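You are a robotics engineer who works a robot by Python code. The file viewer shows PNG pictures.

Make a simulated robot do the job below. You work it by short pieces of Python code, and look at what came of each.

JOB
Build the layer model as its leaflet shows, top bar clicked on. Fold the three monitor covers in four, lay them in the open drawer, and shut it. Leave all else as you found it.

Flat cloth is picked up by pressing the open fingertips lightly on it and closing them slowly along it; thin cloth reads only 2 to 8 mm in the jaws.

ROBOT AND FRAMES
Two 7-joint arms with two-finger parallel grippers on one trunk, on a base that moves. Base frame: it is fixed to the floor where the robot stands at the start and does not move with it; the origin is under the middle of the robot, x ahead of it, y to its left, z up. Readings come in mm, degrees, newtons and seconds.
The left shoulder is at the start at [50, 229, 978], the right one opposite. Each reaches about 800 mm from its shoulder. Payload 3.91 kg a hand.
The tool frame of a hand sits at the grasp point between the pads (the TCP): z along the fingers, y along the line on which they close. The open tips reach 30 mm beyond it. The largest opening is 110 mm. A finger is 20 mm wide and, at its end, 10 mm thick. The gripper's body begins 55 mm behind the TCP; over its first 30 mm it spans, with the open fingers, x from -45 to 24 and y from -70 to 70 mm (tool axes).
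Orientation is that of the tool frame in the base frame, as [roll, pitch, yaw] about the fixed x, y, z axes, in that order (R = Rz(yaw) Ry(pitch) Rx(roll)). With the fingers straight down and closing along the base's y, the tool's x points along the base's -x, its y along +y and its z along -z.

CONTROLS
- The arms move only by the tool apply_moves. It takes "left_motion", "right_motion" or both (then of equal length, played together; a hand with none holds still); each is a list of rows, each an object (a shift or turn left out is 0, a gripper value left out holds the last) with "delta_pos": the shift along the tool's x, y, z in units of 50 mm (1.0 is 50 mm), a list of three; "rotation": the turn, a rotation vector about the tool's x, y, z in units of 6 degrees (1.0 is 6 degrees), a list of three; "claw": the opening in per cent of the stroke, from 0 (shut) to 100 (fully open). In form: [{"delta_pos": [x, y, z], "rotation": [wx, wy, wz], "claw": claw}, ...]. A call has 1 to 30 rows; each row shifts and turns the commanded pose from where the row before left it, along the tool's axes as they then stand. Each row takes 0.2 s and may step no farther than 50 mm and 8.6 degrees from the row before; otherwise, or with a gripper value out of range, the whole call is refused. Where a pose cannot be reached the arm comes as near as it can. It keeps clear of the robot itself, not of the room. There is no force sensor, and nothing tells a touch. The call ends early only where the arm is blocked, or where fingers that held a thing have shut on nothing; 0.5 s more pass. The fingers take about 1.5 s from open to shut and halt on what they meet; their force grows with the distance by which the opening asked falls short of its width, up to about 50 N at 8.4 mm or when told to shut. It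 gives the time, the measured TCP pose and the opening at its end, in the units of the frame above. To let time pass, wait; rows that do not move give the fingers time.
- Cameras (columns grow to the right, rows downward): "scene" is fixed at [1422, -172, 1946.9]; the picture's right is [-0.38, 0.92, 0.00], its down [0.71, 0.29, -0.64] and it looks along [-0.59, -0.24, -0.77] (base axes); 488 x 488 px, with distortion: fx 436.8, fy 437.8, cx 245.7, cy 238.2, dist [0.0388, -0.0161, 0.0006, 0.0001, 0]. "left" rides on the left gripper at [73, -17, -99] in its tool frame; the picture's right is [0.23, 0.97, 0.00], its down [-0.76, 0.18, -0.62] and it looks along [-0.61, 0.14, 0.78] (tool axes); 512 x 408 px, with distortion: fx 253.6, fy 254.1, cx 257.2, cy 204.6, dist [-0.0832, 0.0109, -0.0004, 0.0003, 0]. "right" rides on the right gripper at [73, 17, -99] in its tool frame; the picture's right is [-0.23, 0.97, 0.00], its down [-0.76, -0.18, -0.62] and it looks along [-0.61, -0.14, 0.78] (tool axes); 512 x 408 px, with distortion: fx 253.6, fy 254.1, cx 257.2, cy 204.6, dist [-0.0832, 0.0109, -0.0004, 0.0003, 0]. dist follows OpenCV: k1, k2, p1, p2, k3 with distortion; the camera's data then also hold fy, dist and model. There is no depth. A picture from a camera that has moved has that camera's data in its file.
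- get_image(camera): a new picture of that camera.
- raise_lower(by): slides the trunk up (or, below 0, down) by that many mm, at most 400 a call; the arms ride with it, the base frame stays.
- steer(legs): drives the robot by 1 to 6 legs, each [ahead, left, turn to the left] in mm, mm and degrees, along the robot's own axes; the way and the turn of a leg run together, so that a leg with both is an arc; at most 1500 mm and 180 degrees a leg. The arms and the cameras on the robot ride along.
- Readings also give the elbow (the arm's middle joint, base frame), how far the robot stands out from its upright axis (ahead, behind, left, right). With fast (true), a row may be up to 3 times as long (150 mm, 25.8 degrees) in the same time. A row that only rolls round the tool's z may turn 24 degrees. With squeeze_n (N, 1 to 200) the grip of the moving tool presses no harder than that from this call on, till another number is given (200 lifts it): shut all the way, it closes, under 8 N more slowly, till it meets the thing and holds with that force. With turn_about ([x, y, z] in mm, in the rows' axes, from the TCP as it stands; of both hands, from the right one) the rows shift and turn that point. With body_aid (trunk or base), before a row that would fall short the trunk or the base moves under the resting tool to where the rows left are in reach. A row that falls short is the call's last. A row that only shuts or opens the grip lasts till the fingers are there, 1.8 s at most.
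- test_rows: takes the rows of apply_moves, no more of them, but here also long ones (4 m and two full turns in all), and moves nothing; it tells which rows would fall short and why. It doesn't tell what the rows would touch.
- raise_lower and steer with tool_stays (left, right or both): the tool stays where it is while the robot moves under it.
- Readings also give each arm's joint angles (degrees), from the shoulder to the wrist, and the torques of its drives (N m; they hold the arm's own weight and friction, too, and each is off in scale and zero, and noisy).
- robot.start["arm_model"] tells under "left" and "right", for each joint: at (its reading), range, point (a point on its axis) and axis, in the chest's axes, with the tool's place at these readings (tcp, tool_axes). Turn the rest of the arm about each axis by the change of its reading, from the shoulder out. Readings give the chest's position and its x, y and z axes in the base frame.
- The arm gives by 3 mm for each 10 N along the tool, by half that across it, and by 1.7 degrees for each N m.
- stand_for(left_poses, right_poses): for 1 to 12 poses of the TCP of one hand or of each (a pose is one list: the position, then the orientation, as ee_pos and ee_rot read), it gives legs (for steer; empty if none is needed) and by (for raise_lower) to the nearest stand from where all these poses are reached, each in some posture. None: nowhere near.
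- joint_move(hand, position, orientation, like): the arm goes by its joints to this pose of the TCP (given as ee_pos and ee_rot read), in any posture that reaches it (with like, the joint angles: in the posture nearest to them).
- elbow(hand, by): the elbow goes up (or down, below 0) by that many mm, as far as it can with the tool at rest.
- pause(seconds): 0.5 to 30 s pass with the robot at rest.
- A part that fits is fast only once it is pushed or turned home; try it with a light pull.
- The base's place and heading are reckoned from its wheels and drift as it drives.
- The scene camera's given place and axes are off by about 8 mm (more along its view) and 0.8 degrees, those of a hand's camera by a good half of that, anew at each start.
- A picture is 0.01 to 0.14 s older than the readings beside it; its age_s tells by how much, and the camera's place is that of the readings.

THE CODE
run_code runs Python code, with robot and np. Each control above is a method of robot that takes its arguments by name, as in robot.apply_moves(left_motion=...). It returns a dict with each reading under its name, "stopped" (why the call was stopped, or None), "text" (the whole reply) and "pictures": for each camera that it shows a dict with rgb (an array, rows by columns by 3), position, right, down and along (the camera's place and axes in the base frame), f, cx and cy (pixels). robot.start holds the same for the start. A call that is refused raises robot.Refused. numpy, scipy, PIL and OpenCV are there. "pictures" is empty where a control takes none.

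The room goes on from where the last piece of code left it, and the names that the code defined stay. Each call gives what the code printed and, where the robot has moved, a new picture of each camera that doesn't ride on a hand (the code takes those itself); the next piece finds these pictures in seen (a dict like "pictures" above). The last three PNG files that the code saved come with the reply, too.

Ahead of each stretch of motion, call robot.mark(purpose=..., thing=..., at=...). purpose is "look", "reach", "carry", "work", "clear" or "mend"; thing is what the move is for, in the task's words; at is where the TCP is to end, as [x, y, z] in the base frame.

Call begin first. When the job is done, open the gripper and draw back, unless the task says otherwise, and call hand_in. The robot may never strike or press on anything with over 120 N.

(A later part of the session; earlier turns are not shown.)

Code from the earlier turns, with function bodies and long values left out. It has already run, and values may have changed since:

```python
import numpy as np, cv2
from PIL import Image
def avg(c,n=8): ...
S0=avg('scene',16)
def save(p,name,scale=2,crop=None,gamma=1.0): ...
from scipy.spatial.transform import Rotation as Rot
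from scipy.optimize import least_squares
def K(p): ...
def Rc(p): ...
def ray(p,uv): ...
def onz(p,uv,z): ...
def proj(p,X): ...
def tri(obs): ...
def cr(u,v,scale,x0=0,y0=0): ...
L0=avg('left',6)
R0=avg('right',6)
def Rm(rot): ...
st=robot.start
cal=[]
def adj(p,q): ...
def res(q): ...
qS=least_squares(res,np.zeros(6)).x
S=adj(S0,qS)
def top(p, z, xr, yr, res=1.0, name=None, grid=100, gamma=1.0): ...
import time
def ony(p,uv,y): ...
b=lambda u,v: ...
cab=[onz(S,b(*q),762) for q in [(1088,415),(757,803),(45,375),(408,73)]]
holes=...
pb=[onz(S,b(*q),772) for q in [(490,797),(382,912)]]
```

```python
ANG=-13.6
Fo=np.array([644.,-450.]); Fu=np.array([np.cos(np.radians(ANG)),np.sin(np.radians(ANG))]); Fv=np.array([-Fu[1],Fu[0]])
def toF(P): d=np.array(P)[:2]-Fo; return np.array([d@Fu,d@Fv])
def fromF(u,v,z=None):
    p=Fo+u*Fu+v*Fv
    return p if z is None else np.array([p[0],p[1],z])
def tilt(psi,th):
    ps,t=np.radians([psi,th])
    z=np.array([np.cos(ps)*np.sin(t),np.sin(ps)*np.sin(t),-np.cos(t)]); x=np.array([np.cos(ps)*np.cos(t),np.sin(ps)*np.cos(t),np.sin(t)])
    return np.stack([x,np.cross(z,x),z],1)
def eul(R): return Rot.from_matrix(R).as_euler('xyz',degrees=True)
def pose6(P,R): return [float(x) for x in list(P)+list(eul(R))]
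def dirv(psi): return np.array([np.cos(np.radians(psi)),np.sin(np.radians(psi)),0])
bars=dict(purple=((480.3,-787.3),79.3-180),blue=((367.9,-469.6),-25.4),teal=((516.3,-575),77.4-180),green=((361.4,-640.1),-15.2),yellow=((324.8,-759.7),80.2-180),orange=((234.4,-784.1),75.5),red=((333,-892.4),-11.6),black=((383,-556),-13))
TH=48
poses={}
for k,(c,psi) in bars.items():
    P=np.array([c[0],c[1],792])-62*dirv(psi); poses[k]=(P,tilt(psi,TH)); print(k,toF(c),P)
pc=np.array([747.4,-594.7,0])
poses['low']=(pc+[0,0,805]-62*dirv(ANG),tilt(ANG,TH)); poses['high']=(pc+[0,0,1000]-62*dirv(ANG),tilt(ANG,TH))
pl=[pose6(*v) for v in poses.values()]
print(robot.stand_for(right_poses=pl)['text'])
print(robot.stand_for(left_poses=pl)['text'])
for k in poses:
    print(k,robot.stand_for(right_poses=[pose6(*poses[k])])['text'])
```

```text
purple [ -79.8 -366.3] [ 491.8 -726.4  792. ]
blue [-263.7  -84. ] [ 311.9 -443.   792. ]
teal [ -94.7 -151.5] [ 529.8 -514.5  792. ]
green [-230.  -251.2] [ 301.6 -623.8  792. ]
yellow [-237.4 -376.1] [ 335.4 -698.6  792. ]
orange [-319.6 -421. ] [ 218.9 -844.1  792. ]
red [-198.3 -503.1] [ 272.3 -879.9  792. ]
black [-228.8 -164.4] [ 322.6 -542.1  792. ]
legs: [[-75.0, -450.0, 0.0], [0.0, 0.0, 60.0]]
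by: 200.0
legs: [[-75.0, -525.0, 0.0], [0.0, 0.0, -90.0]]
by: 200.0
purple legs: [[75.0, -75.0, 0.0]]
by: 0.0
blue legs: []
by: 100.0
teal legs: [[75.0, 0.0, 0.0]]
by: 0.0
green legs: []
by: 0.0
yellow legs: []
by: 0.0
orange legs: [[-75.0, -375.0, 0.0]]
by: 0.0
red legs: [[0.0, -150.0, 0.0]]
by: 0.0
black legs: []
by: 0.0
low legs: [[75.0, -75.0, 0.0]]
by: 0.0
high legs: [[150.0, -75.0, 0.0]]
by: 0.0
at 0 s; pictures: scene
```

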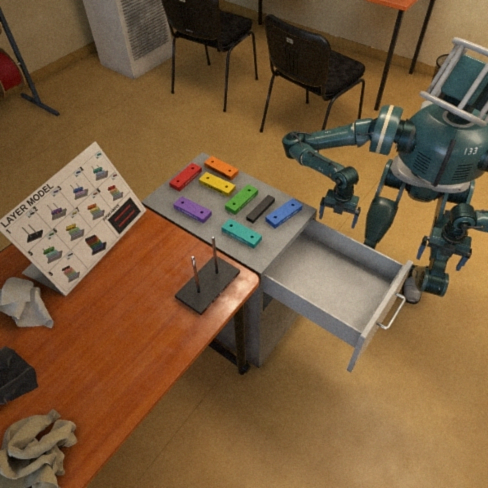

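```python
AM=robot.start['arm_model']
def rodr(a,t):
    Kx=np.array([[0,-a[2],a[1]],[a[2],0,-a[0]],[-a[1],a[0],0]]); return np.eye(3)+np.sin(t)*Kx+(1-np.cos(t))*Kx@Kx
MOD={}
for h in AM:
    m=AM[h]; ax=np.array(m['axis'],float); ax/=np.linalg.norm(ax,axis=1)[:,None]
    T=np.array(m['tool_axes'],float).T; u,s,vt=np.linalg.svd(T)
    MOD[h]=dict(at=np.array(m['at']),rng=np.array(m['range']),pt=np.array(m['point'],float),ax=ax,tcp=np.array(m['tcp']),T=u@vt)
def fk(h,q):
    m=MOD[h]; R=np.eye(3); t=np.zeros(3); pts=[]; axs=[]
    for i in range(7):
        pts.append(R@m['pt'][i]+t); axs.append(R@m['ax'][i])
        Ri=rodr(m['ax'][i],np.radians(q[i]-m['at'][i])); t=t+R@(m['pt'][i]-Ri@m['pt'][i]); R=R@Ri
    return R@m['tcp']+t,R@m['T'],np.array(pts),np.array(axs)
def ik(h,P,R,q0,it=60,null=0.05):
    m=MOD[h]; q=np.array(q0,float); lo,hi=m['rng'][:,0]+2,m['rng'][:,1]-2; mid=(lo+hi)/2; half=(hi-lo)/2
    for i in range(it):
        p,Rq,pts,axs=fk(h,q)
        e=np.concatenate([(P-p)/200,cv2.Rodrigues(R@Rq.T)[0].ravel()])
        if np.abs(e).max()<1e-3 and i>8: break
        J=np.concatenate([np.cross(axs,p-pts)/200,axs],1).T
        w=np.ones(7)
        for rep in range(2):
            Jw=J*w; Ji=Jw.T@np.linalg.inv(Jw@Jw.T+1e-3*np.eye(6))
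            g=-((q-mid)/half)**5*null*4*(i<it-10)
            dq=(Ji@e+(np.eye(7)-Ji@Jw)@(g*w))*w
            blk=((q<=lo+1e-6)&(dq<0))|((q>=hi-1e-6)&(dq>0))
            if not blk.any(): break
            w[blk]=0
        dq*=min(1,0.3/max(np.abs(dq).max(),1e-9)); q=np.clip(q+np.degrees(dq),lo,hi)
    p,Rq,pts,axs=fk(h,q)
    return q,np.linalg.norm(P-p)+200*np.linalg.norm(cv2.Rodrigues(R@Rq.T)[0]),pts
def Rz(a): return rodr(np.array([0,0,1.]),np.radians(a))
def tochest(stand,P,R):
    x,y,hd,z=stand; Q=Rz(hd).T; return Q@(P-np.array([x,y,z])),Q@R
seedA=[40,50,-30,100,-100,70,50]; seedB=[40,50,-30,100,80,-70,-120]
def margin(h,q): r=MOD[h]['rng']; return np.minimum(q-r[:,0],r[:,1]-q).min()
def show(h,stand,keys=None,seed=seedA):
    for k,(P,R) in poses.items():
        if keys and k not in keys: continue
        Pc,Rr=tochest(stand,P,R); q,e,pts=ik(h,Pc,Rr,seed)
        print(f'{k:7s}',q.round(),'err %.0f'%e,'marg %.0f'%margin(h,q),'wrist',pts[5].round(),'elb',pts[3].round())
for (u,v,hd,z) in [(-640,0,0,1130),(-660,-60,15,1130),(-650,-150,25,1150)]:
    p=fromF(u,v); stand=(p[0],p[1],ANG+hd,z); print(stand); show('right',stand)
```

```text
(np.float64(21.94495962973042), np.float64(-299.5090476143424), -13.6, 1130)
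purple  [  70.   23.  -96.   61. -137.  101.  131.] err 0 marg 14 wrist [ 550. -164. -211.] elb [ 325. -331. -102.]
blue    [  77.    8. -130.  127. -156.  107.  145.] err 0 marg 8 wrist [ 177.  -42. -211.] elb [ 348. -255.  -84.]
teal    [  69.  -15.  -99.   25. -131.  104.  134.] err 0 marg 8 wrist [ 542.   51. -211.] elb [ 323. -128. -108.]
green   [ -26.  -21.   19.  136. -162.   61.  -33.] err 21 marg 2 wrist [ 199. -263. -219.] elb [ -63. -124. -270.]
yellow  [  72.   42. -108.  105. -131.  110.  157.] err 0 marg 5 wrist [ 389. -173. -211.] elb [ 280. -422.  -81.]
orange  [  -9.   68.   -1.   70.  -63.   92. -114.] err 0 marg 23 wrist [ 317. -624. -211.] elb [  52. -515. -120.]
red     [ 102.  102. -142.  106. -155.    8.   54.] err 0 marg 5 wrist [ 239. -510. -211.] elb [   3. -535.  -26.]
black   [  93.   21. -145.  134. -162.   86.  140.] err 37 marg 2 wrist [ 221. -138. -195.] elb [ 344. -331.   -0.]
low     [  67.   13.  -85.   50. -150.   43.   62.] err 0 marg 14 wrist [ 571. -117. -198.] elb [ 333. -281. -118.]
high    [  81.   19.  -73.   66. -139.   65.   50.] err 0 marg 25 wrist [ 571. -117.   -3.] elb [ 346. -312.  -43.]
(np.float64(-11.602787167996004), np.float64(-353.1238653870034), 1.4000000000000004, 1130)
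purple  [  65.   37.  -88.   71. -137.  108.  139.] err 0 marg 7 wrist [ 524. -248. -211.] elb [ 285. -400. -110.]
blue    [  75.   10. -126.  124. -148.  112.  153.] err 0 marg 3 wrist [ 195.  -34. -211.] elb [ 345. -266.  -92.]
teal    [  70.   -2.  -97.   35. -125.  109.  143.] err 0 marg 6 wrist [ 572.  -38. -211.] elb [ 340. -199. -107.]
green   [ -36.  -21.   21.  140. -162.   52.  -22.] err 39 marg 2 wrist [ 154. -270. -221.] elb [-108. -124. -247.]
yellow  [  72.   50. -110.  111. -123.  111.  170.] err 0 marg 2 wrist [ 366. -215. -211.] elb [ 250. -456.  -72.]
orange  [ -44.   50.   41.   86.  -71.   92. -107.] err 0 marg 22 wrist [ 180. -632. -211.] elb [ -69. -476. -146.]
red     [ 101.  127. -138.  117. -158.   15.   50.] err 0 marg 6 wrist [ 133. -502. -211.] elb [-118. -486.  -47.]
black   [  88.   25. -145.  136. -162.   97.  149.] err 18 marg 2 wrist [ 200. -148. -205.] elb [ 336. -348.  -26.]
low     [  64.   28.  -82.   62. -155.   51.   72.] err 0 marg 9 wrist [ 557. -208. -198.] elb [ 307. -356. -120.]
high    [  78.   33.  -70.   75. -143.   72.   58.] err 0 marg 21 wrist [ 557. -208.   -3.] elb [ 316. -382.  -50.]
(np.float64(-23.045967341443593), np.float64(-442.95177657009845), 11.4, 1150)
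purple  [  63.   39.  -90.   75. -129.  111.  152.] err 0 marg 4 wrist [ 502. -249. -231.] elb [ 276. -409. -114.]
blue    [  72.    2. -123.  111. -139.  112.  158.] err 0 marg 3 wrist [ 215.   18. -231.] elb [ 342. -225. -107.]
teal    [  68.   -9.  -97.   17. -122.  107.  143.] err 0 marg 8 wrist [ 585.  -51. -231.] elb [ 330. -162. -117.]
green   [  78.   29. -145.  136. -162.  107.  158.] err 23 marg 2 wrist [ 167. -160. -225.] elb [ 318. -370.  -71.]
yellow  [  58.   51.  -95.  109. -123.  113.  170.] err 46 marg 2 wrist [ 362. -215. -227.] elb [ 227. -458. -113.]
orange  [  47.  108. -116.  103.   -4.   46. -149.] err 0 marg 23 wrist [  96. -568. -231.] elb [ -13. -530.   47.]
red     [ 106.  145. -145.  126. -162.   23.   43.] err 18 marg 2 wrist [  79. -445. -226.] elb [-184. -416.  -83.]
black   [  76.   21. -136.  129. -160.  106.  152.] err 0 marg 4 wrist [ 191. -107. -231.] elb [ 333. -328.  -83.]
low     [  66.   30.  -90.   64. -156.   56.   87.] err 0 marg 8 wrist [ 541. -215. -218.] elb [ 305. -368. -112.]
high    [  77.   37.  -74.   80. -146.   77.   69.] err 0 marg 18 wrist [ 541. -215.  -23.] elb [ 305. -399.  -52.]
at 0 s; pictures: none, as the robot has not moved
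```

```python
# analytic S-R-S sweep of the elbow angle, from the arm model
def zero_model(h):
    p,R,pts,axs=fk(h,np.zeros(7)); return p,R,pts,axs
for h in ('left','right'):
    p,R,pts,axs=zero_model(h); print(h,p); print(np.round(R,2).tolist()); print(pts); print(np.round(axs,2).tolist())
```

```text
left [  49.9  229.1 -799.9]
[[-1.0, -0.0, -0.0], [-0.0, 1.0, 0.0], [0.0, 0.0, -1.0]]
[[  50.   164.6    0. ]
 [  50.   229.     0. ]
 [  50.   229.   -93. ]
 [  70.   229.  -310. ]
 [  49.9  229.  -405.9]
 [  49.9  229.  -609.9]
 [  50.   229.  -664.9]]
[[0.0, -1.0, 0.0], [1.0, 0.0, -0.0], [0.0, -0.0, 1.0], [0.0, -1.0, -0.0], [0.0, -0.0, 1.0], [0.0, -1.0, -0.0], [0.0, -0.0, 1.0]]
right [  49.9 -228.8 -800.1]
[[-1.0, 0.0, -0.0], [0.0, 1.0, 0.0], [0.0, 0.0, -1.0]]
[[  50.  -164.6    0. ]
 [  50.  -229.     0. ]
 [  50.  -228.9  -93. ]
 [  70.  -229.  -310. ]
 [  50.  -228.9 -406.1]
 [  50.  -228.9 -610.1]
 [  49.9 -228.9 -665.1]]
[[0.0, -1.0, 0.0], [-1.0, 0.0, 0.0], [-0.0, 0.0, -1.0], [-0.0, -1.0, -0.0], [-0.0, 0.0, -1.0], [0.0, -1.0, -0.0], [-0.0, 0.0, -1.0]]
at 0 s; pictures: none, as the robot has not moved
```

```python
RNG=MOD['left']['rng']
T0=np.diag([-1.,1,-1])
def Ry_(t): return np.array([[np.cos(t),0,np.sin(t)],[0,1,0],[-np.sin(t),0,np.cos(t)]])
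def aik(h,P,R,n=120):
    s=1 if h=='left' else -1
    Sh=np.array([50,s*229.,0]); W=P-190*R[:,2]; d=W-Sh; D=np.linalg.norm(d)
    a=np.array([20,0,-310.]); bb=np.array([-20,0,-300.]); la,lb=np.linalg.norm(a),np.linalg.norm(bb)
    c=(D*D-la*la-lb*lb)/(2*la*lb)
    if abs(c)>1: return None
    q4=np.arccos(c)+np.arctan2(20,310)+np.arctan2(20,300)
    R4=Ry_(-q4); w0=a+R4@bb
    e1=w0/np.linalg.norm(w0); e2=np.array([0,1.,0]); E=np.stack([e1,e2,np.cross(e1,e2)],1)
    f1=d/D; t=np.cross(f1,[0,0,1.]); t/=np.linalg.norm(t)+1e-12; t2=np.cross(f1,t)
    ph=np.linspace(0,2*np.pi,n,endpoint=False)
    f2=np.cos(ph)[:,None]*t+np.sin(ph)[:,None]*t2; f3=np.cross(f1,f2)
    Rs=np.stack([np.tile(f1,(n,1)),f2,f3],2)@E.T
    # Rs=Ry(A)Rx(B)Rz(C)
    B=np.arcsin(np.clip(-Rs[:,1,2],-1,1)); A=np.arctan2(Rs[:,0,2],Rs[:,2,2]); C=np.arctan2(Rs[:,1,0],Rs[:,1,1])
    Rw=np.transpose(Rs@R4,(0,2,1))@(R@T0.T)
    be=np.arccos(np.clip(Rw[:,2,2],-1,1)); al=np.arctan2(Rw[:,1,2],Rw[:,0,2]); ga=np.arctan2(Rw[:,2,1],-Rw[:,2,0])
    El=Sh+Rs@a; out=[]
    for (A_,B_,C_) in ((A,B,C),(A+np.pi,np.pi-B,C+np.pi)):
        for (al_,be_,ga_) in ((al,be,ga),(al+np.pi,-be,ga+np.pi)):
            out.append(np.stack([-A_,s*B_,s*C_,np.full(n,q4),s*al_,-be_,s*ga_],1))
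    Q=(np.degrees(np.concatenate(out))+180)%360-180
    El=np.tile(El,(4,1))
    M=np.minimum(Q-RNG[:,0],RNG[:,1]-Q).min(1)
    return Q,M,El,W
def bodyclear(p):  # distance from the trunk's axis minus radius
    return np.hypot(p[...,0],p[...,1]*0.95)-150
def best(h,stand,P,R,sign=0,minelb=None):
    Pc,Rr=tochest(stand,P,R); r=aik(h,Pc,Rr)
    if r is None: return -99,None,None,None
    Q,M,El,W=r
    cl=np.min([bodyclear(El*(1-t)+W*t) for t in (0,.33,.66,1)],0)-50
    sc=np.minimum(M,cl/2.5); sc=np.minimum(sc,(El[:,2]+stand[3]-860)/3)
    sc=np.minimum(sc,(Q[:,3]-8)/2)
    if sign: sc=np.where(np.sign(Q[:,5])==sign,sc,-99)
    i=np.argmax(sc); return sc[i],Q[i],El[i],W
print(best('right',(0,0,0,977.6),np.array(st['right_ee_pos']),Rm(st['right_ee_rot']),-1))
import itertools
out=[]
for h in ('right','left'):
  for u,v,hd,z in itertools.product((-720,-680,-640,-600),range(-500,201,70),(-45,-30,-15,0,15,30),(1020,1080,1140,1200)):
    p=fromF(u,v); stand=(p[0],p[1],ANG+hd,z)
    if min(best(h,stand,*poses[k])[0] for k in ('low','high'))<8: continue
    sc=[best(h,stand,*poses[k],sign=1)[0] for k in poses]
    out.append((h,u,v,hd,z,np.round(sc)))
print(list(poses))
out.sort(key=lambda o:-o[5].min())
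for o in out[:15]: print(o)
print()
out.sort(key=lambda o:-np.delete(o[5],[5]).min())
for o in out[:15]: print(o)
```

```text
(np.float64(7.506152985729841), array([ 124.1,   74.2, -132.8,  136.5,   88.9,  -77.3,   59.3]), array([ 139.2, -523.3,   43.9]), array([ 306.6, -283.1,  -24.2]))
['purple', 'blue', 'teal', 'green', 'yellow', 'orange', 'red', 'black', 'low', 'high']
('left', -640, -430, -30, 1200, array([36., 12., 22., 12., 32., 14., 15., 15., 15., 37.]))
('left', -680, -360, -45, 1200, array([37., 13., 25., 12., 30., 12., 18., 14., 11., 34.]))
('right', -720, -10, 30, 1200, array([26., 21., 15., 12., 13., 20., 31., 10., 19., 33.]))
('left', -680, -430, -45, 1200, array([34., 10., 13., 13., 29., 17., 17., 13., 26., 35.]))
('right', -680, -80, 30, 1200, array([22.,  8., 14., 14.,  8., 20., 26., 17., 16., 30.]))
('right', -680, 60, 15, 1200, array([24., 14., 16., 14., 18.,  7., 36.,  8., 20., 33.]))
('left', -680, -430, -30, 1200, array([31., 16., 13., 14., 38.,  7., 15., 17., 22., 38.]))
('left', -640, -360, -45, 1200, array([41., 16., 30., 10., 25., 17., 13., 13.,  7., 29.]))
('right', -680, -10, 30, 1200, array([25.,  6., 16., 15., 12., 18., 29., 14.,  9., 29.]))
('left', -640, -500, -30, 1200, array([33., 16.,  6., 14., 31., 19., 15., 12., 29., 40.]))
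('left', -600, -430, -30, 1200, array([41., 15., 28., 11., 26., 20.,  6., 14., 11., 32.]))
('left', -600, -430, -15, 1200, array([36., 23., 24., 13., 32.,  9.,  6., 14., 10., 33.]))
('right', -720, 60, 30, 1140, array([31.,  5., 20., 13., 19.,  7., 25.,  7., 21., 36.]))
('left', -720, -360, -45, 1200, array([31., 13., 17., 14., 33.,  5., 16., 15., 17., 39.]))
('left', -640, -430, -45, 1200, array([38.,  5., 21., 12., 26., 22., 16., 17., 21., 34.]))

('left', -640, -430, -15, 1200, array([30., 24., 17., 15., 38.,  2., 14., 16., 17., 38.]))
('right', -720, 130, 30, 1200, array([ 23.,  15.,  25.,  24.,  23., -99.,  21.,  14.,  21.,  34.]))
('right', -680, 130, 15, 1200, array([ 22.,  16.,  22.,  24.,  22., -99.,  27.,  14.,  20.,  33.]))
('right', -600, 200, 0, 1200, array([ 24.,  14.,  23.,  30.,  20., -99.,  19.,  23.,  19.,  36.]))
('left', -680, -430, -30, 1200, array([31., 16., 13., 14., 38.,  7., 15., 17., 22., 38.]))
('left', -720, -360, -45, 1200, array([31., 13., 17., 14., 33.,  5., 16., 15., 17., 39.]))
('right', -640, 200, 15, 1200, array([ 26.,  13.,  22.,  28.,  20., -99.,  15.,  24.,  18.,  38.]))
('left', -720, -150, -45, 1200, array([ 29.,  13.,  32.,  16.,  42., -99.,  18.,  21.,  13.,  28.]))
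('left', -640, -430, -30, 1200, array([36., 12., 22., 12., 32., 14., 15., 15., 15., 37.]))
('right', -720, 60, 30, 1200, array([ 25.,  17.,  22.,  19.,  20., -99.,  33.,  12.,  14.,  35.]))
('left', -720, -290, -30, 1200, array([ 25.,  17.,  21.,  18.,  44., -99.,  22.,  12.,  14.,  35.]))
('left', -720, -220, -30, 1200, array([ 23.,  15.,  25.,  15.,  44., -99.,  12.,  19.,  20.,  33.]))
('left', -680, -360, -45, 1200, array([37., 13., 25., 12., 30., 12., 18., 14., 11., 34.]))
('right', -680, 200, 15, 1200, array([ 18.,  13.,  25.,  30.,  24., -99.,  11.,  24.,  18.,  31.]))
('right', -720, -10, 30, 1200, array([26., 21., 15., 12., 13., 20., 31., 10., 19., 33.]))
at 0 s; pictures: none, as the robot has not moved
```

```python
out=[]
for u,v,hd,z in itertools.product((-700,-670,-640,-610,-580),range(-120,161,40),(0,7,14,21,28,35),(1200,1230,1260)):
    p=fromF(u,v); stand=(p[0],p[1],ANG+hd,z); h='right'
    if min(best(h,stand,*poses[k])[0] for k in ('low','high'))<10: continue
    sc=[best(h,stand,*poses[k],sign=1)[0] for k in poses]
    out.append((h,u,v,hd,z,np.round(sc)))
print(list(poses))
out.sort(key=lambda o:-o[5].min())
for o in out[:15]: print(o)
o=out[0]; p=fromF(o[1],o[2]); stand=(p[0],p[1],ANG+o[3],o[4]); print(stand)
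for k in poses:
    sc,q,El,W=best('right',stand,*poses[k],sign=1); print(k,round(sc),q.round(),El.round(),W.round())
```

```text
['purple', 'blue', 'teal', 'green', 'yellow', 'orange', 'red', 'black', 'low', 'high']
('right', -700, 0, 28, 1200, array([28., 15., 19., 15., 13., 20., 30., 12., 14., 32.]))
('right', -700, 0, 28, 1230, array([25., 15., 14., 18., 19., 16., 36., 15., 12., 29.]))
('right', -700, -40, 35, 1200, array([25., 13., 18., 15., 11., 18., 28., 15., 12., 29.]))
('right', -700, -80, 35, 1200, array([24., 13., 15., 14., 10., 18., 25., 16., 15., 29.]))
('right', -700, -40, 28, 1200, array([26., 14., 13., 13., 10., 22., 30., 14., 18., 32.]))
('right', -700, -40, 35, 1230, array([28., 13., 16., 19., 15., 21., 29., 20., 10., 26.]))
('right', -700, -40, 35, 1260, array([24., 13.,  9., 22., 18., 17., 30., 23.,  9., 24.]))
('right', -700, 0, 21, 1200, array([24., 15.,  9., 10., 13., 21., 31.,  9., 20., 33.]))
('right', -700, -80, 35, 1230, array([27., 15.,  8., 19., 12., 22., 26., 22., 16., 27.]))
('right', -700, 40, 21, 1200, array([24., 18., 16., 14., 17., 11., 33.,  8., 20., 33.]))
('right', -700, 40, 28, 1200, array([28., 17., 21., 19., 17.,  8., 32., 13., 11., 33.]))
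('right', -670, 40, 14, 1200, array([25.,  8., 15., 13., 15., 16., 35.,  9., 18., 34.]))
('right', -670, 40, 14, 1230, array([21.,  8.,  9., 16., 21., 10., 37., 12., 17., 32.]))
('right', -700, 0, 35, 1200, array([28., 14., 17., 17., 13., 17., 30., 15.,  7., 29.]))
('right', -670, -120, 35, 1230, array([22.,  8.,  8., 19.,  7., 20., 21., 15., 16., 26.]))
(np.float64(-36.372700404982425), np.float64(-285.400520828187), 14.4, 1200)
purple 28 [  67.   52. -109.   64. -123.   85.  143.] [ 234. -463.  -87.] [ 462. -431. -281.]
blue 15 [ -7.  37. -52. 124. 148.  96.  97.] [  31. -403. -257.] [ 190. -149. -281.]
teal 19 [  74.   19. -128.   45.  -96.   90.  151.] [ 334. -314.  -92.] [ 556. -237. -281.]
green 15 [-50.  71. -18. 126. 149.  62. 117.] [ -19. -520.  -83.] [ 120. -342. -281.]
yellow 13 [  28.   69.  -71.  104. -142.  102.  158.] [ 116. -512. -111.] [ 315. -364. -281.]
orange 20 [ -45.   54.   33.   48.  -60.   92. -133.] [ -61. -487. -133.] [  40. -728. -281.]
red 30 [ -36.   15.   64.   90. -108.   49.  -48.] [-114. -326. -245.] [  24. -591. -281.]
black 12 [-37.  46. -18. 128. 152.  63.  86.] [ -66. -449. -186.] [ 159. -273. -281.]
low 14 [  79.   41. -132.   58. -150.   28.  110.] [ 286. -421.  -60.] [ 503. -399. -268.]
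high 32 [  95.   59. -112.   81. -132.   49.   74.] [ 227. -484.   10.] [ 503. -399.  -73.]
at 0 s; pictures: none, as the robot has not moved
```

```python
from scipy.spatial.transform import Slerp
def interp(A,B,n):
    sl=Slerp([0,1],Rot.from_matrix([A[1],B[1]])); ts=np.linspace(0,1,n+1)[1:]
    return [(A[0]*(1-t)+B[0]*t,sl(t).as_matrix()) for t in ts]
def cand(h,stand,P,R,n=48):
    Pc,Rr=tochest(stand,P,R); r=aik(h,Pc,Rr,n)
    if r is None: return None
    Q,M,El,W=r
    cl=np.min([bodyclear(El*(1-t)+W*t) for t in (0,.33,.66,1)],0)-50
    sc=np.minimum(M,cl/2.5); sc=np.minimum(sc,(El[:,2]+stand[3]-860)/3); sc=np.minimum(sc,(Q[:,3]-8)/2)
    k=sc>0
    return (Q[k],sc[k]) if k.any() else None
def dp(h,stand,path,maxd=28):
    prev=None; back=[]; Qs=[]
    for P,R in path:
        c=cand(h,stand,P,R)
        if c is None: return -9,None
        Q,sc=c
        if prev is None: val=sc
        else:
            D=np.abs(Q[:,None]-prev[0][None]).max(2); V=np.where(D<maxd,prev[1][None]-D*1e-3,-9); j=V.argmax(1); back.append(j)
            val=np.minimum(sc,V.max(1))
        prev=(Q,val); Qs.append(Q)
    i=val.argmax(); b=val[i]; tr=[Qs[-1][i]]
    for j,Q in zip(back[::-1],Qs[-2::-1]): i=j[i]; tr.append(Q[i])
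    return b,np.array(tr[::-1])
order=['purple','blue','teal','green','yellow','orange','red','black']
def barpath(k):
    A=poses[k]; up=(A[0]+[0,0,80],A[1]); H=poses['high']; Lo=(poses['low'][0]+[0,0,24*order.index(k)],H[1])
    return [A]+interp(A,up,2)+interp(up,H,12)+interp(H,Lo,4)
BP={k:barpath(k) for k in order}
t0=time.time(); out=[]
for h,vs,hds in (('right',range(-120,281,80),(-15,0,15,30,45)),('left',range(-580,-99,80),(-60,-45,-30,-15,0))):
  for u,v,hd,z in itertools.product((-720,-670,-620),vs,hds,(1150,1200,1250)):
    p=fromF(u,v); stand=(p[0],p[1],ANG+hd,z)
    if min(best(h,stand,*poses[k])[0] for k in ('low','high','blue','green','black','teal'))<6: continue
    out.append((h,u,v,hd,z,np.round([dp(h,stand,BP[k])[0] for k in order])))
print(time.time()-t0,order)
out.sort(key=lambda o:-o[5].min())
for o in out[:8]: print(o)
print()
out.sort(key=lambda o:-np.delete(o[5],[5]).min())
for o in out[:15]: print(o)
```

```text
11.34749174118042 ['purple', 'blue', 'teal', 'green', 'yellow', 'orange', 'red', 'black']
('right', -720, -40, 45, 1250, array([24., 12., 18., 10., 16., 11., 31.,  8.]))
('left', -670, -340, -30, 1250, array([22.,  9., 20.,  9., 22.,  8., 21.,  7.]))
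('left', -620, -420, -15, 1250, array([20., 15., 14.,  8., 20.,  7., 14.,  8.]))
('right', -670, -120, 45, 1250, array([20.,  6., 17.,  5., 13., 24., 14.,  8.]))
('left', -720, -340, -45, 1250, array([23., 16., 11.,  8., 31.,  5., 21.,  9.]))
('right', -720, -40, 30, 1200, array([21., 11.,  9.,  3., 12., 15., 27.,  3.]))
('right', -670, 40, 15, 1200, array([22.,  6., 16.,  5., 14., 16., 19.,  3.]))
('left', -670, -420, -45, 1250, array([27., 23.,  6.,  6., 28.,  3., 13., 11.]))

('right', -720, 40, 30, 1250, array([16., 12., 11., 16., 22., -9., 20., 12.]))
('left', -670, -340, -15, 1250, array([14., 12., 11., 16., 19., -9., 18., 12.]))
('right', -670, 120, 15, 1250, array([16., 10., 16., 20., 24., -9., 22., 14.]))
('left', -720, -260, -30, 1250, array([16., 10., 16., 20., 19., -9., 19., 14.]))
('right', -720, 120, 30, 1250, array([15.,  9., 18., 18., 27., -9., 16., 12.]))
('right', -720, -40, 45, 1250, array([24., 12., 18., 10., 16., 11., 31.,  8.]))
('left', -620, -420, -15, 1250, array([20., 15., 14.,  8., 20.,  7., 14.,  8.]))
('left', -720, -340, -45, 1250, array([23., 16., 11.,  8., 31.,  5., 21.,  9.]))
('right', -620, 120, 0, 1250, array([14.,  8., 12., 19., 22., -9., 21., 13.]))
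('left', -670, -340, -30, 1250, array([22.,  9., 20.,  9., 22.,  8., 21.,  7.]))
('right', -720, 40, 45, 1250, array([25.,  7., 22., 11., 28., -9., 25., 11.]))
('left', -670, -420, -45, 1250, array([27., 23.,  6.,  6., 28.,  3., 13., 11.]))
('right', -720, 120, 15, 1200, array([ 7.,  6.,  9., 17., 21., -9., 24., 11.]))
('right', -670, 40, 30, 1250, array([26.,  6., 20.,  6., 19., -9., 32.,  8.]))
('right', -620, 120, 15, 1250, array([26.,  6., 20., 15., 22., -9., 15., 10.]))
at 0 s; pictures: none, as the robot has not moved
```

```python
Sx=avg('scene',24)
save(Sx,'a.png',14,(165,148,245,205),0.7)
save(Sx,'b.png',14,(15,212,100,292),0.8)
```

```text
at 0 s; pictures: a.png, b.png
```

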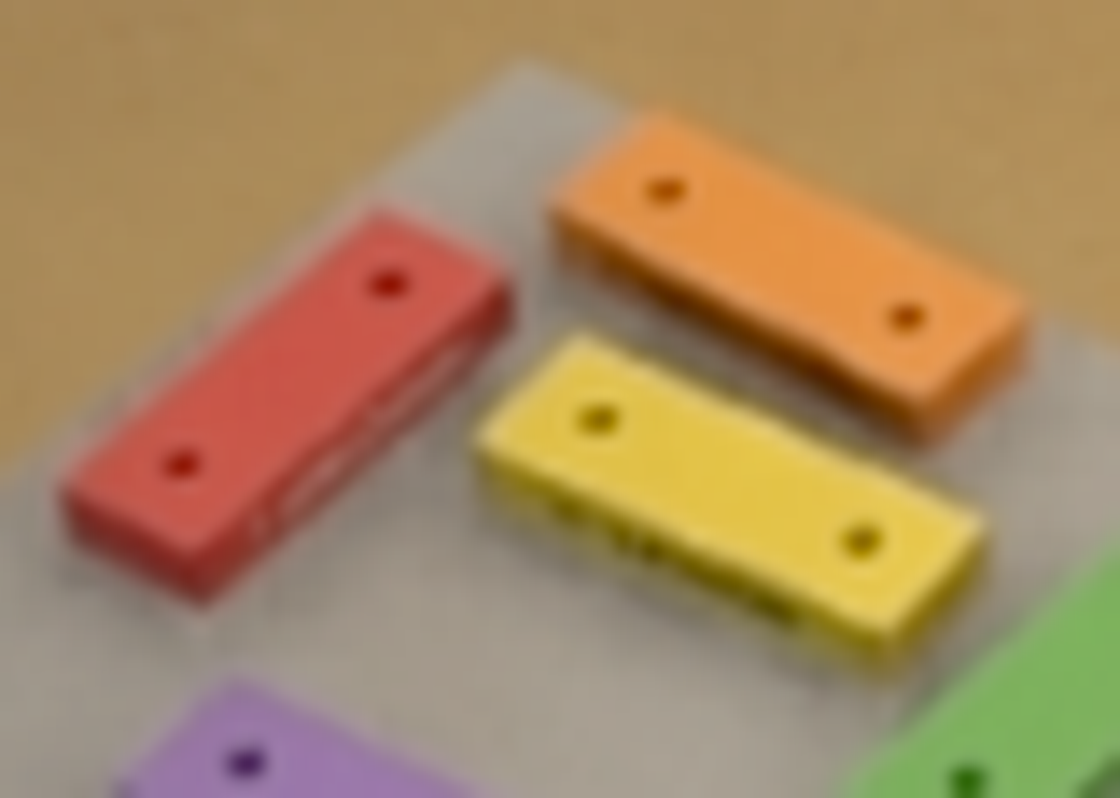

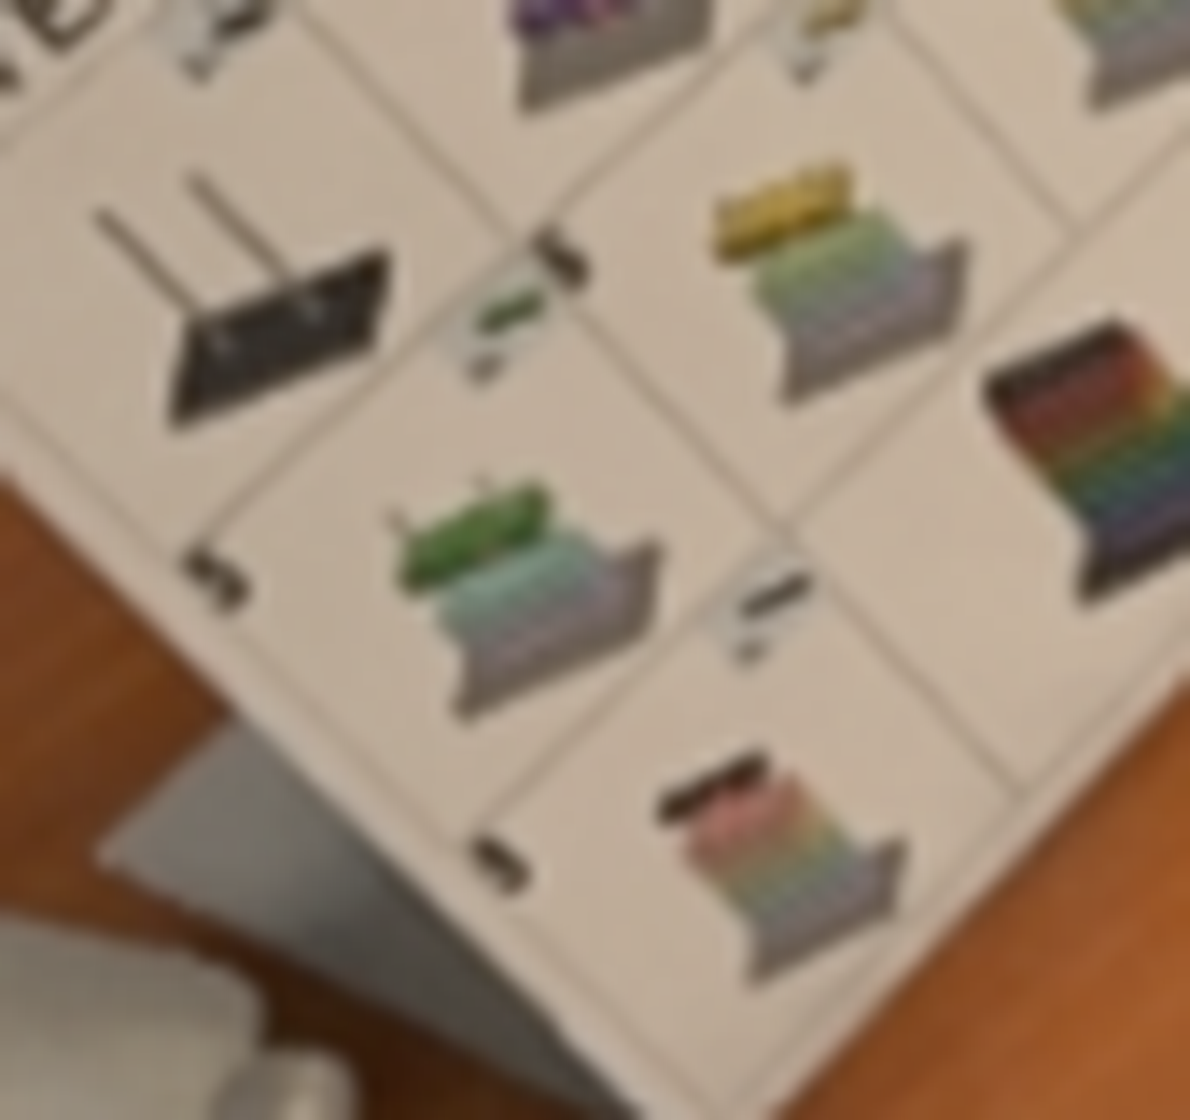

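```python
t0=time.time(); out=[]
for u,v,hd,z in itertools.product((-730,-700,-670,-640),(-120,-80,-40,0,40,80),(15,22,30,37,45),(1225,1250,1275)):
    p=fromF(u,v); stand=(p[0],p[1],ANG+hd,z); h='right'
    if min(best(h,stand,*poses[k])[0] for k in ('low','high','blue','green','black','teal','orange'))<7: continue
    out.append((h,u,v,hd,z,np.round([dp(h,stand,BP[k])[0] for k in order])))
print(time.time()-t0,order)
out.sort(key=lambda o:-o[5].min())
for o in out[:12]: print(o)
o=out[0]; p=fromF(o[1],o[2]); stand=(p[0],p[1],ANG+o[3],o[4]); print(stand)
for k in order:
    b_,tr=dp('right',stand,BP[k]); print(k,tr[[0,2,8,14,18]].round())
```

```text
2.538677453994751 ['purple', 'blue', 'teal', 'green', 'yellow', 'orange', 'red', 'black']
('right', -700, -80, 45, 1275, array([23., 14., 12., 12., 19., 13., 28., 12.]))
('right', -700, 0, 30, 1250, array([20., 14., 12., 12., 18., 10., 15., 10.]))
('right', -730, -40, 45, 1250, array([22., 12., 15., 11., 17.,  9., 25.,  9.]))
('right', -730, -80, 45, 1250, array([21., 16.,  8.,  9., 18., 12., 22., 10.]))
('right', -700, -40, 37, 1250, array([24., 13., 15.,  9., 16., 14., 29.,  8.]))
('right', -700, -40, 37, 1275, array([20., 13.,  8., 14., 20., 13., 32., 13.]))
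('right', -670, -120, 45, 1275, array([24.,  8., 12., 10., 16., 27., 13., 12.]))
('right', -700, -120, 45, 1250, array([23.,  9., 10.,  7., 15., 16., 16.,  9.]))
('right', -700, -80, 45, 1250, array([24., 10., 17.,  7., 16., 11., 19.,  7.]))
('right', -700, -40, 45, 1250, array([27., 10., 19.,  8., 15., 10., 22.,  7.]))
('right', -670, 40, 15, 1225, array([19.,  8., 12.,  9., 16., 11., 16.,  7.]))
('right', -730, -40, 37, 1225, array([21., 12., 11.,  7., 15., 13., 19.,  6.]))
(np.float64(-55.18406945318962), np.float64(-363.1574008744707), 31.4, 1275)
purple [[  58.   56. -118.   61.   70.  -74.  -24.]
 [  60.   70. -104.   78.   61.  -88.  -26.]
 [  73.   71. -108.   90.   38.  -81.  -51.]
 [  76.   74. -100.   88.   33.  -52.  -91.]
 [  63.   50. -123.   55.   18.  -32.  -53.]]
blue [[ -12.   28.  -46.  107.  -36.  -94.  -70.]
 [ -18.   25.  -38.  124.  -40. -101.  -85.]
 [ -10.   36.   -7.  120.  -11.  -85. -109.]
 [  15.   50.   -5.   88.   14.  -67. -130.]
 [  16.   38.  -14.   61.    0.  -42. -120.]]
teal [[  61.   23. -122.   32.   87.  -86.  -27.]
 [  65.   39. -101.   58.   69. -102.  -20.]
 [  71.   55. -102.   82.   42.  -90.  -50.]
 [  76.   74. -100.   88.   33.  -52.  -91.]
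 [  46.   60.  -81.   66.   17.  -41.  -81.]]
green [[ -34.   61.  -43.  114.  -37.  -75.  -48.]
 [ -44.   73.  -37.  131.  -32.  -83.  -46.]
 [ -37.   79.   -4.  122.    4.  -67.  -72.]
 [  17.   55.  -11.   88.   17.  -66. -124.]
 [  16.   46.  -17.   71.    7.  -50. -118.]]
yellow [[  40.   67. -104.   96.   53.  -85.    2.]
 [  67.   77. -125.  112.   57.  -90.    3.]
 [  72.   76. -112.  108.   35.  -89.  -41.]
 [  93.   72. -122.   88.   35.  -49.  -85.]
 [  63.   65. -100.   75.   23.  -44.  -78.]]
orange [[-45.  30.  53.  46. 102. -92.  42.]
 [-52.  24.  66.  67. 100. -99.  55.]
 [  1.   6.  80. 106.  47. -97. 113.]
 [ 51.  -8.  68.  88. -30. -57. 153.]
 [ 46.  -7.  72.  79. -25. -46. 153.]]
red [[ -10.   78. -104.   84.  -52.  -71.   12.]
 [ -30.   92.  -88.  100.  -55.  -75.   12.]
 [ -12.  108.  -59.  116.  -17.  -47.  -27.]
 [  23.   64.  -28.   88.   23.  -62. -113.]
 [  21.   60.  -30.   82.   18.  -57. -111.]]
black [[ -36.   38.  -26.  114.  -40.  -69.  -75.]
 [ -48.   22.   -6.  131.  -38.  -64. -101.]
 [ -20.   32.   10.  121.   -5.  -72. -124.]
 [  15.   44.    1.   88.   11.  -69. -135.]
 [  14.   43.    0.   85.    9.  -65. -134.]]
at 0 s; pictures: none, as the robot has not moved
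```

```python
STATE=dict(robot.start)
def cur(h): return np.array(STATE[h+'_ee_pos'],float),Rm(STATE[h+'_ee_rot'])
def torows(A,seq,claws=None):
    rows=[]; P,R=A
    for i,(P2,R2) in enumerate(seq):
        r=dict(delta_pos=[float(x) for x in R.T@(P2-P)/50],rotation=[float(x) for x in np.degrees(Rot.from_matrix(R.T@R2).as_rotvec())/6])
        if claws is not None and claws[i] is not None: r['claw']=float(np.clip(claws[i]/1.1,0,100))
        rows.append(r); P,R=P2,R2
    return rows
def virt(stand,A):
    Pc,Rr=tochest(stand,*A); return (Pc+np.array(STATE['chest position']),Rr)
def up(A,dz): return (A[0]+[0,0,dz],A[1])
for (u,v,hd,z) in [(-700,0,30,1250),(-700,-40,37,1275),(-700,-80,45,1275)]:
    p=fromF(u,v); stand=(p[0],p[1],ANG+hd,z); print('=====',stand)
    H=poses['high']
    for k in order:
        seq=[up(poses['purple'],150),H,up(poses[k],90),poses[k],up(poses[k],90),H,up(poses['low'],24*order.index(k))]
        r=robot.test_rows(right_motion=torows(cur('right'),[virt(stand,A) for A in seq]))
        print(k,r['text'][:400].replace('\n',' | '))
```

```text
===== (np.float64(-36.372700404982425), np.float64(-285.400520828187), 16.4, 1250)
purple every row is in reach
blue right hand would fall short: row 4 (row 4: the arm would meet the robot's body; short by 37.0 mm and 0.0 degrees; another posture of the arm reaches the last pose; with body_aid the robot looks for a place from which the rows are in reach)
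teal every row is in reach
green every row is in reach
yellow every row is in reach
orange every row is in reach
red every row is in reach
black every row is in reach
===== (np.float64(-45.77838492908602), np.float64(-324.27896085132886), 23.4, 1275)
purple every row is in reach
blue right hand would fall short: row 4, 5 (row 4: the arm would meet the robot's body; short by 68.0 mm and 0.0 degrees; another posture of the arm reaches the last pose; with body_aid the robot looks for a place from which the rows are in reach)
teal every row is in reach
green every row is in reach
yellow every row is in reach
orange every row is in reach
red every row is in reach
black every row is in reach
===== (np.float64(-55.18406945318962), np.float64(-363.1574008744707), 31.4, 1275)
purple every row is in reach
blue right hand would fall short: row 4, 5 (row 4: the arm would meet the robot's body; short by 67.0 mm and 0.0 degrees; another posture of the arm reaches the last pose; with body_aid the robot looks for a place from which the rows are in reach)
teal every row is in reach
green every row is in reach
yellow every row is in reach
orange every row is in reach
red every row is in reach
black every row is in reach
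at 0 s; pictures: scene
```

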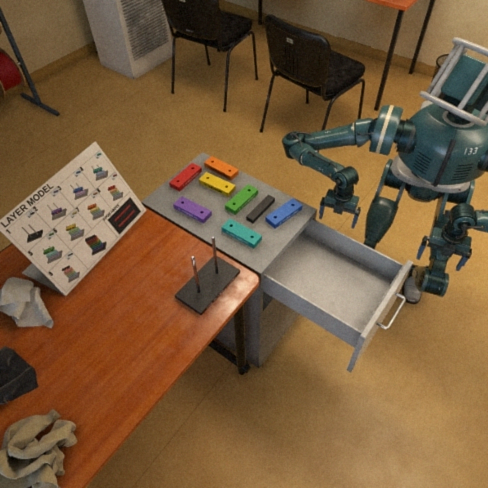

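```python
CMD={}
def upd(r,show=True):
    for k,v in r.items():
        if k not in ('pictures','text'): STATE[k]=v
    if show:
        print('t',r.get('time'),'stopped',r.get('stopped'))
        for h in ('left','right'): print(' ',h,r.get(h+'_ee_pos'),r.get(h+'_ee_rot'),'grip',r.get(h+'_grip_width'),'q',np.round(r.get(h+'_joint angles')))
    return r
def mark(purpose,thing,at): robot.mark(purpose=purpose,thing=thing,at=[float(x) for x in at])
mark('reach','purple layer of the layer model',poses['purple'][0])
r=upd(robot.raise_lower(by=272)); print(r['text'])
r=upd(robot.steer(legs=[[-66,-273,15]])); print(r['text'])
R1=avg('right',4); save(R1,'a.png',2)
```

```text
t 3.9 stopped None
  left [411.5, 71.5, 1096.2] [179.8, -0.1, 180.0] grip 109.9 q [ 88.  28. -81. 107.  91. -98.  78.]
  right [306.6, -284.4, 1034.7] [-179.6, -0.1, 179.8] grip 109.9 q [  33.   70.  -33.  136.   79. -104.   57.]
time: 3.9
left_ee_pos: [411.5, 71.5, 1096.2]
left_ee_rot: [179.8, -0.1, 180.0]
left_grip_width: 109.9
left_joint angles: [88.4, 28.1, -81.3, 106.6, 91.0, -98.3, 78.4]
left_joint torques: [18.32, 1.08, 8.61, 0.34, -0.05, -0.14, -0.1]
left_elbow: [332.9, 357.8, 1244.0]
right_ee_pos: [306.6, -284.4, 1034.7]
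right_ee_rot: [-179.6, -0.1, 179.8]
right_grip_width: 109.9
right_joint angles: [33.3, 69.8, -33.4, 136.4, 79.2, -103.5, 56.6]
right_joint torques: [7.25, 5.68, 4.75, 1.4, 0.09, -0.13, 0.0]
right_elbow: [128.0, -515.9, 1160.0]
trunk travel left (down, up): [-470.0, 33.0]
robot x, y, heading: [-3.7, 1.0, 0.3]
stands out: [460.0, 300.0, 420.0, 590.0]
chest position: [-0.0, -0.0, 1249.3]
chest axes: [[1.0, 0.0, -0.0001], [0.0, 1.0, 0.0], [0.0001, 0.0, 1.0]]
t 7.0 stopped None
  left [351.0, -105.0, 1096.9] [179.8, -0.1, -165.6] grip 109.9 q [ 88.  28. -81. 107.  91. -98.  78.]
  right [337.2, -476.2, 1035.4] [-179.5, -0.1, -165.9] grip 109.9 q [  33.   70.  -33.  136.   79. -104.   57.]
time: 7.0
left_ee_pos: [351.0, -105.0, 1096.9]
left_ee_rot: [179.8, -0.1, -165.6]
left_grip_width: 109.9
left_joint angles: [88.4, 28.1, -81.2, 106.6, 91.0, -98.3, 78.4]
left_joint torques: [17.67, 0.78, 7.76, 0.6, -0.01, -0.14, -0.21]
left_elbow: [203.1, 152.0, 1244.0]
right_ee_pos: [337.2, -476.2, 1035.4]
right_ee_rot: [-179.5, -0.1, -165.9]
right_grip_width: 109.9
right_joint angles: [33.3, 69.8, -33.4, 136.5, 79.3, -103.6, 56.6]
right_joint torques: [7.0, 5.54, 4.58, 1.21, -0.02, -0.1, -0.01]
right_elbow: [222.0, -744.9, 1160.9]
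trunk travel left (down, up): [-469.0, 34.0]
robot x, y, heading: [-36.1, -274.0, 14.4]
stands out: [460.0, 300.0, 420.0, 590.0]
chest position: [-30.1, -276.3, 1249.3]
chest axes: [[0.9688, 0.2479, -0.0002], [-0.2479, 0.9688, -0.0004], [0.0001, 0.0004, 1.0]]
at 7 s; pictures: scene, a.png
```

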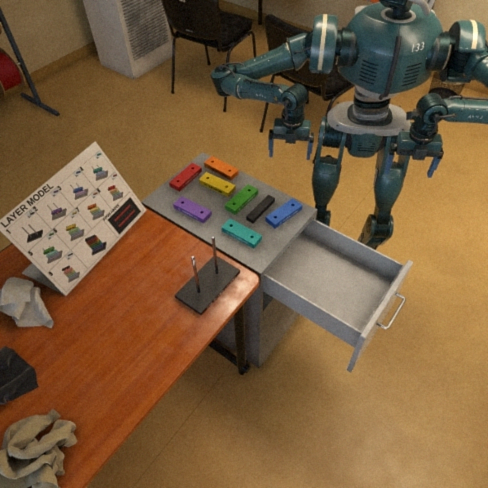

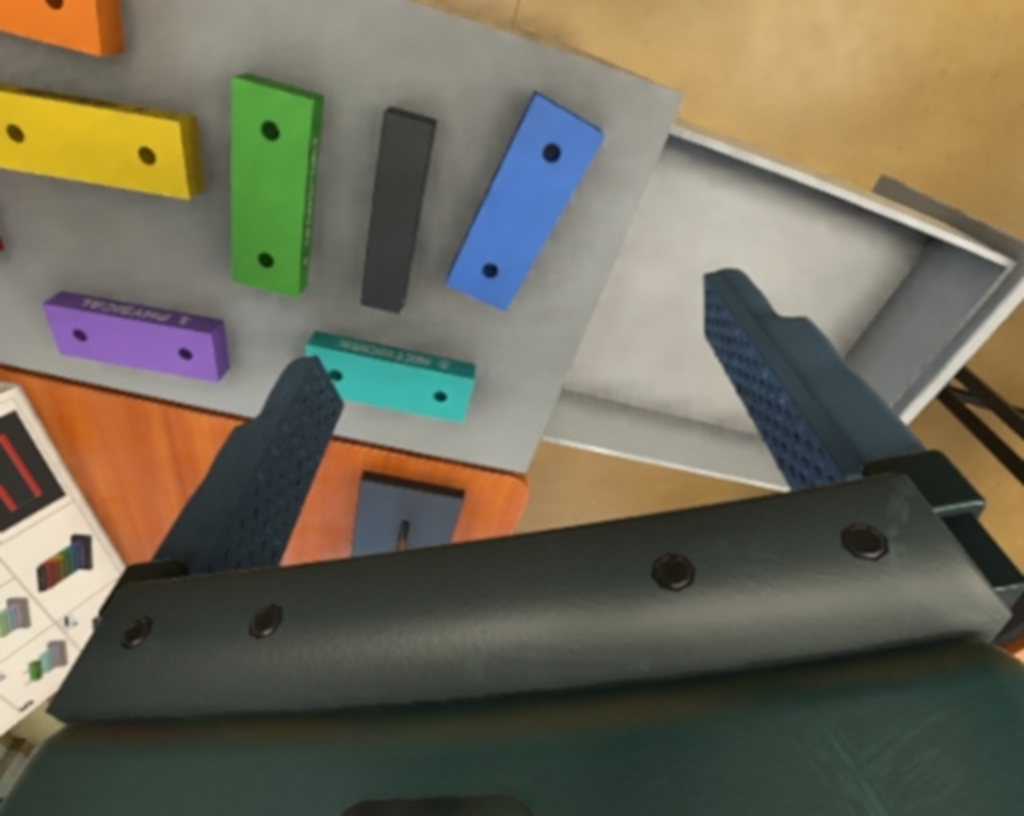

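```python
def dense(wps,blend=40):
    # polyline in (pos, rot) with rounded corners -> dense samples
    n=len(wps); sl=Slerp(np.arange(n),Rot.from_matrix([w[1] for w in wps])); Ps=np.array([w[0] for w in wps],float)
    L=[max(np.linalg.norm(Ps[i+1]-Ps[i]),np.degrees(Rot.from_matrix(wps[i][1].T@wps[i+1][1]).magnitude())*50/8.6,1e-3) for i in range(n-1)]
    pos=lambda t:np.array([np.interp(t,np.arange(n),Ps[:,k]) for k in range(3)]).T
    out=[]; t0=0.
    bl=blend if hasattr(blend,'__len__') else [blend]*n
    for i in range(1,n):
        a=min(bl[i]/L[i-1],0.5) if i<n-1 else 0; b=min(bl[i]/L[i],0.5) if i<n-1 else 0
        for t in np.linspace(t0,i-a,24): out.append((pos(t),sl(t).as_matrix(),t))
        if i<n-1 and a>0:
            A,B,C=pos(i-a),Ps[i],pos(i+b); Rb=Rot.from_matrix(wps[i][1]); ra=(Rb.inv()*sl(i-a)).as_rotvec(); rc=(Rb.inv()*sl(i+b)).as_rotvec()
            for s in np.linspace(0,1,14)[1:-1]:
                out.append(((1-s)**2*A+2*s*(1-s)*B+s*s*C,(Rb*Rot.from_rotvec((1-s)**2*ra+s*s*rc)).as_matrix(),i-a+s*(a+b)))
        t0=i+b
    return out
def arcl(D,step,ang):
    s=[0]
    for a,b in zip(D[:-1],D[1:]): s.append(s[-1]+max(np.linalg.norm(b[0]-a[0])/step,np.degrees(Rot.from_matrix(a[1].T@b[1]).magnitude())/ang,1e-7))
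    return np.array(s)
def prof(S_,n=None,ease=(1,1)):
    ramp=[0.35,0.75]
    if n is None:
        n=1
        while True:
            v=np.ones(n)
            for i,x in enumerate(ramp):
                if i<n:
                    if ease[0]: v[i]=min(v[i],x)
                    if ease[1]: v[-1-i]=min(v[-1-i],x)
            if v.sum()>=S_: break
            n+=1
    v=np.ones(n)
    for i,x in enumerate(ramp):
        if i<n:
            if ease[0]: v[i]=min(v[i],x)
            if ease[1]: v[-1-i]=min(v[-1-i],x)
    return np.cumsum(v)/v.sum()
def sample(D,s,fr):
    sl=Slerp(s,Rot.from_matrix([d[1] for d in D])); Ps=np.array([d[0] for d in D]); ss=np.clip(fr*s[-1],0,s[-1])
    return [(np.array([np.interp(x,s,Ps[:,k]) for k in range(3)]),sl(x).as_matrix()) for x in ss]
def start(h): return CMD.get(h) or cur(h)
def plan(h,wps,step=44,ang=8,blend=40,n=None,A=None,ease=(1,1)):
    A=A or start(h); D=dense([A]+list(wps),blend); s=arcl(D,step,ang)
    return sample(D,s,prof(s[-1],n,ease))
def play(seqs,claws=None,test=True,show=True,**kw):
    claws=claws or {}; n=len(list(seqs.values())[0])
    for i0 in range(0,n,30):
        args={}
        for h,seq in seqs.items():
            c=claws.get(h); c=None if c is None else (list(c) if hasattr(c,'__len__') else [c]*n)[i0:i0+30]
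            args[h+'_motion']=torows(start(h),seq[i0:i0+30],c)
        if test:
            t=robot.test_rows(**args)['text']
            if 'every row is in reach' not in t: print('NOT RUN:',t); return None
        r=robot.apply_moves(**args,**kw); upd(r,False)
        for h,seq in seqs.items(): CMD[h]=seq[i0:i0+30][-1]
        if r['stopped']:
            print('STOPPED',r['stopped']); print(r['text']); CMD.clear(); return r
    if show:
        for h in seqs:
            P,R=cur(h); print('t',r['time'],h,P,'err',P-CMD[h][0],np.degrees(Rot.from_matrix(R@CMD[h][1].T).as_rotvec()),'grip',r[h+'_grip_width'],'q',np.round(r[h+'_joint angles']),'chest z',r['chest position'][2])
    return r
def go(h,wps,claw=None,step=44,ang=8,blend=40,n=None,**kw):
    return play({h:plan(h,wps,step,ang,blend,n)},{h:claw},**kw)
def grip(h,w,**kw): return play({h:[start(h)]},{h:w},test=False,**kw)
PIC={}
def snap(c,name,n=3):
    p=avg(c,n); r=robot.get_image(camera=c); upd(r,False)
    if c!='scene': p['P'],p['R']=cur(c)
    p['cam']=c; PIC[name]=p; return p
R1['P'],R1['R']=cur('right'); R1['cam']='right'; PIC['r1']=R1
R0['P'],R0['R']=np.array(st['right_ee_pos']),Rm(st['right_ee_rot']); R0['cam']='right'
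A=poses['purple']; hov=(A[0]+[0,0,85]-15*dirv(bars['purple'][1]),A[1])
mark('reach','purple layer',hov[0])
go('right',[hov],claw=80)
p=snap('right','purple_h'); save(p,'a.png',2)
```

```text
t 9.9 right [ 494.8 -711.8  877. ] err [ 0.2 -0.2  0. ] [0.2 0.  0. ] grip 79.9 q [  46.   56.  -68.   72.   37. -101.  -46.] chest z 1249.1
at 10 s; pictures: scene, a.png
```

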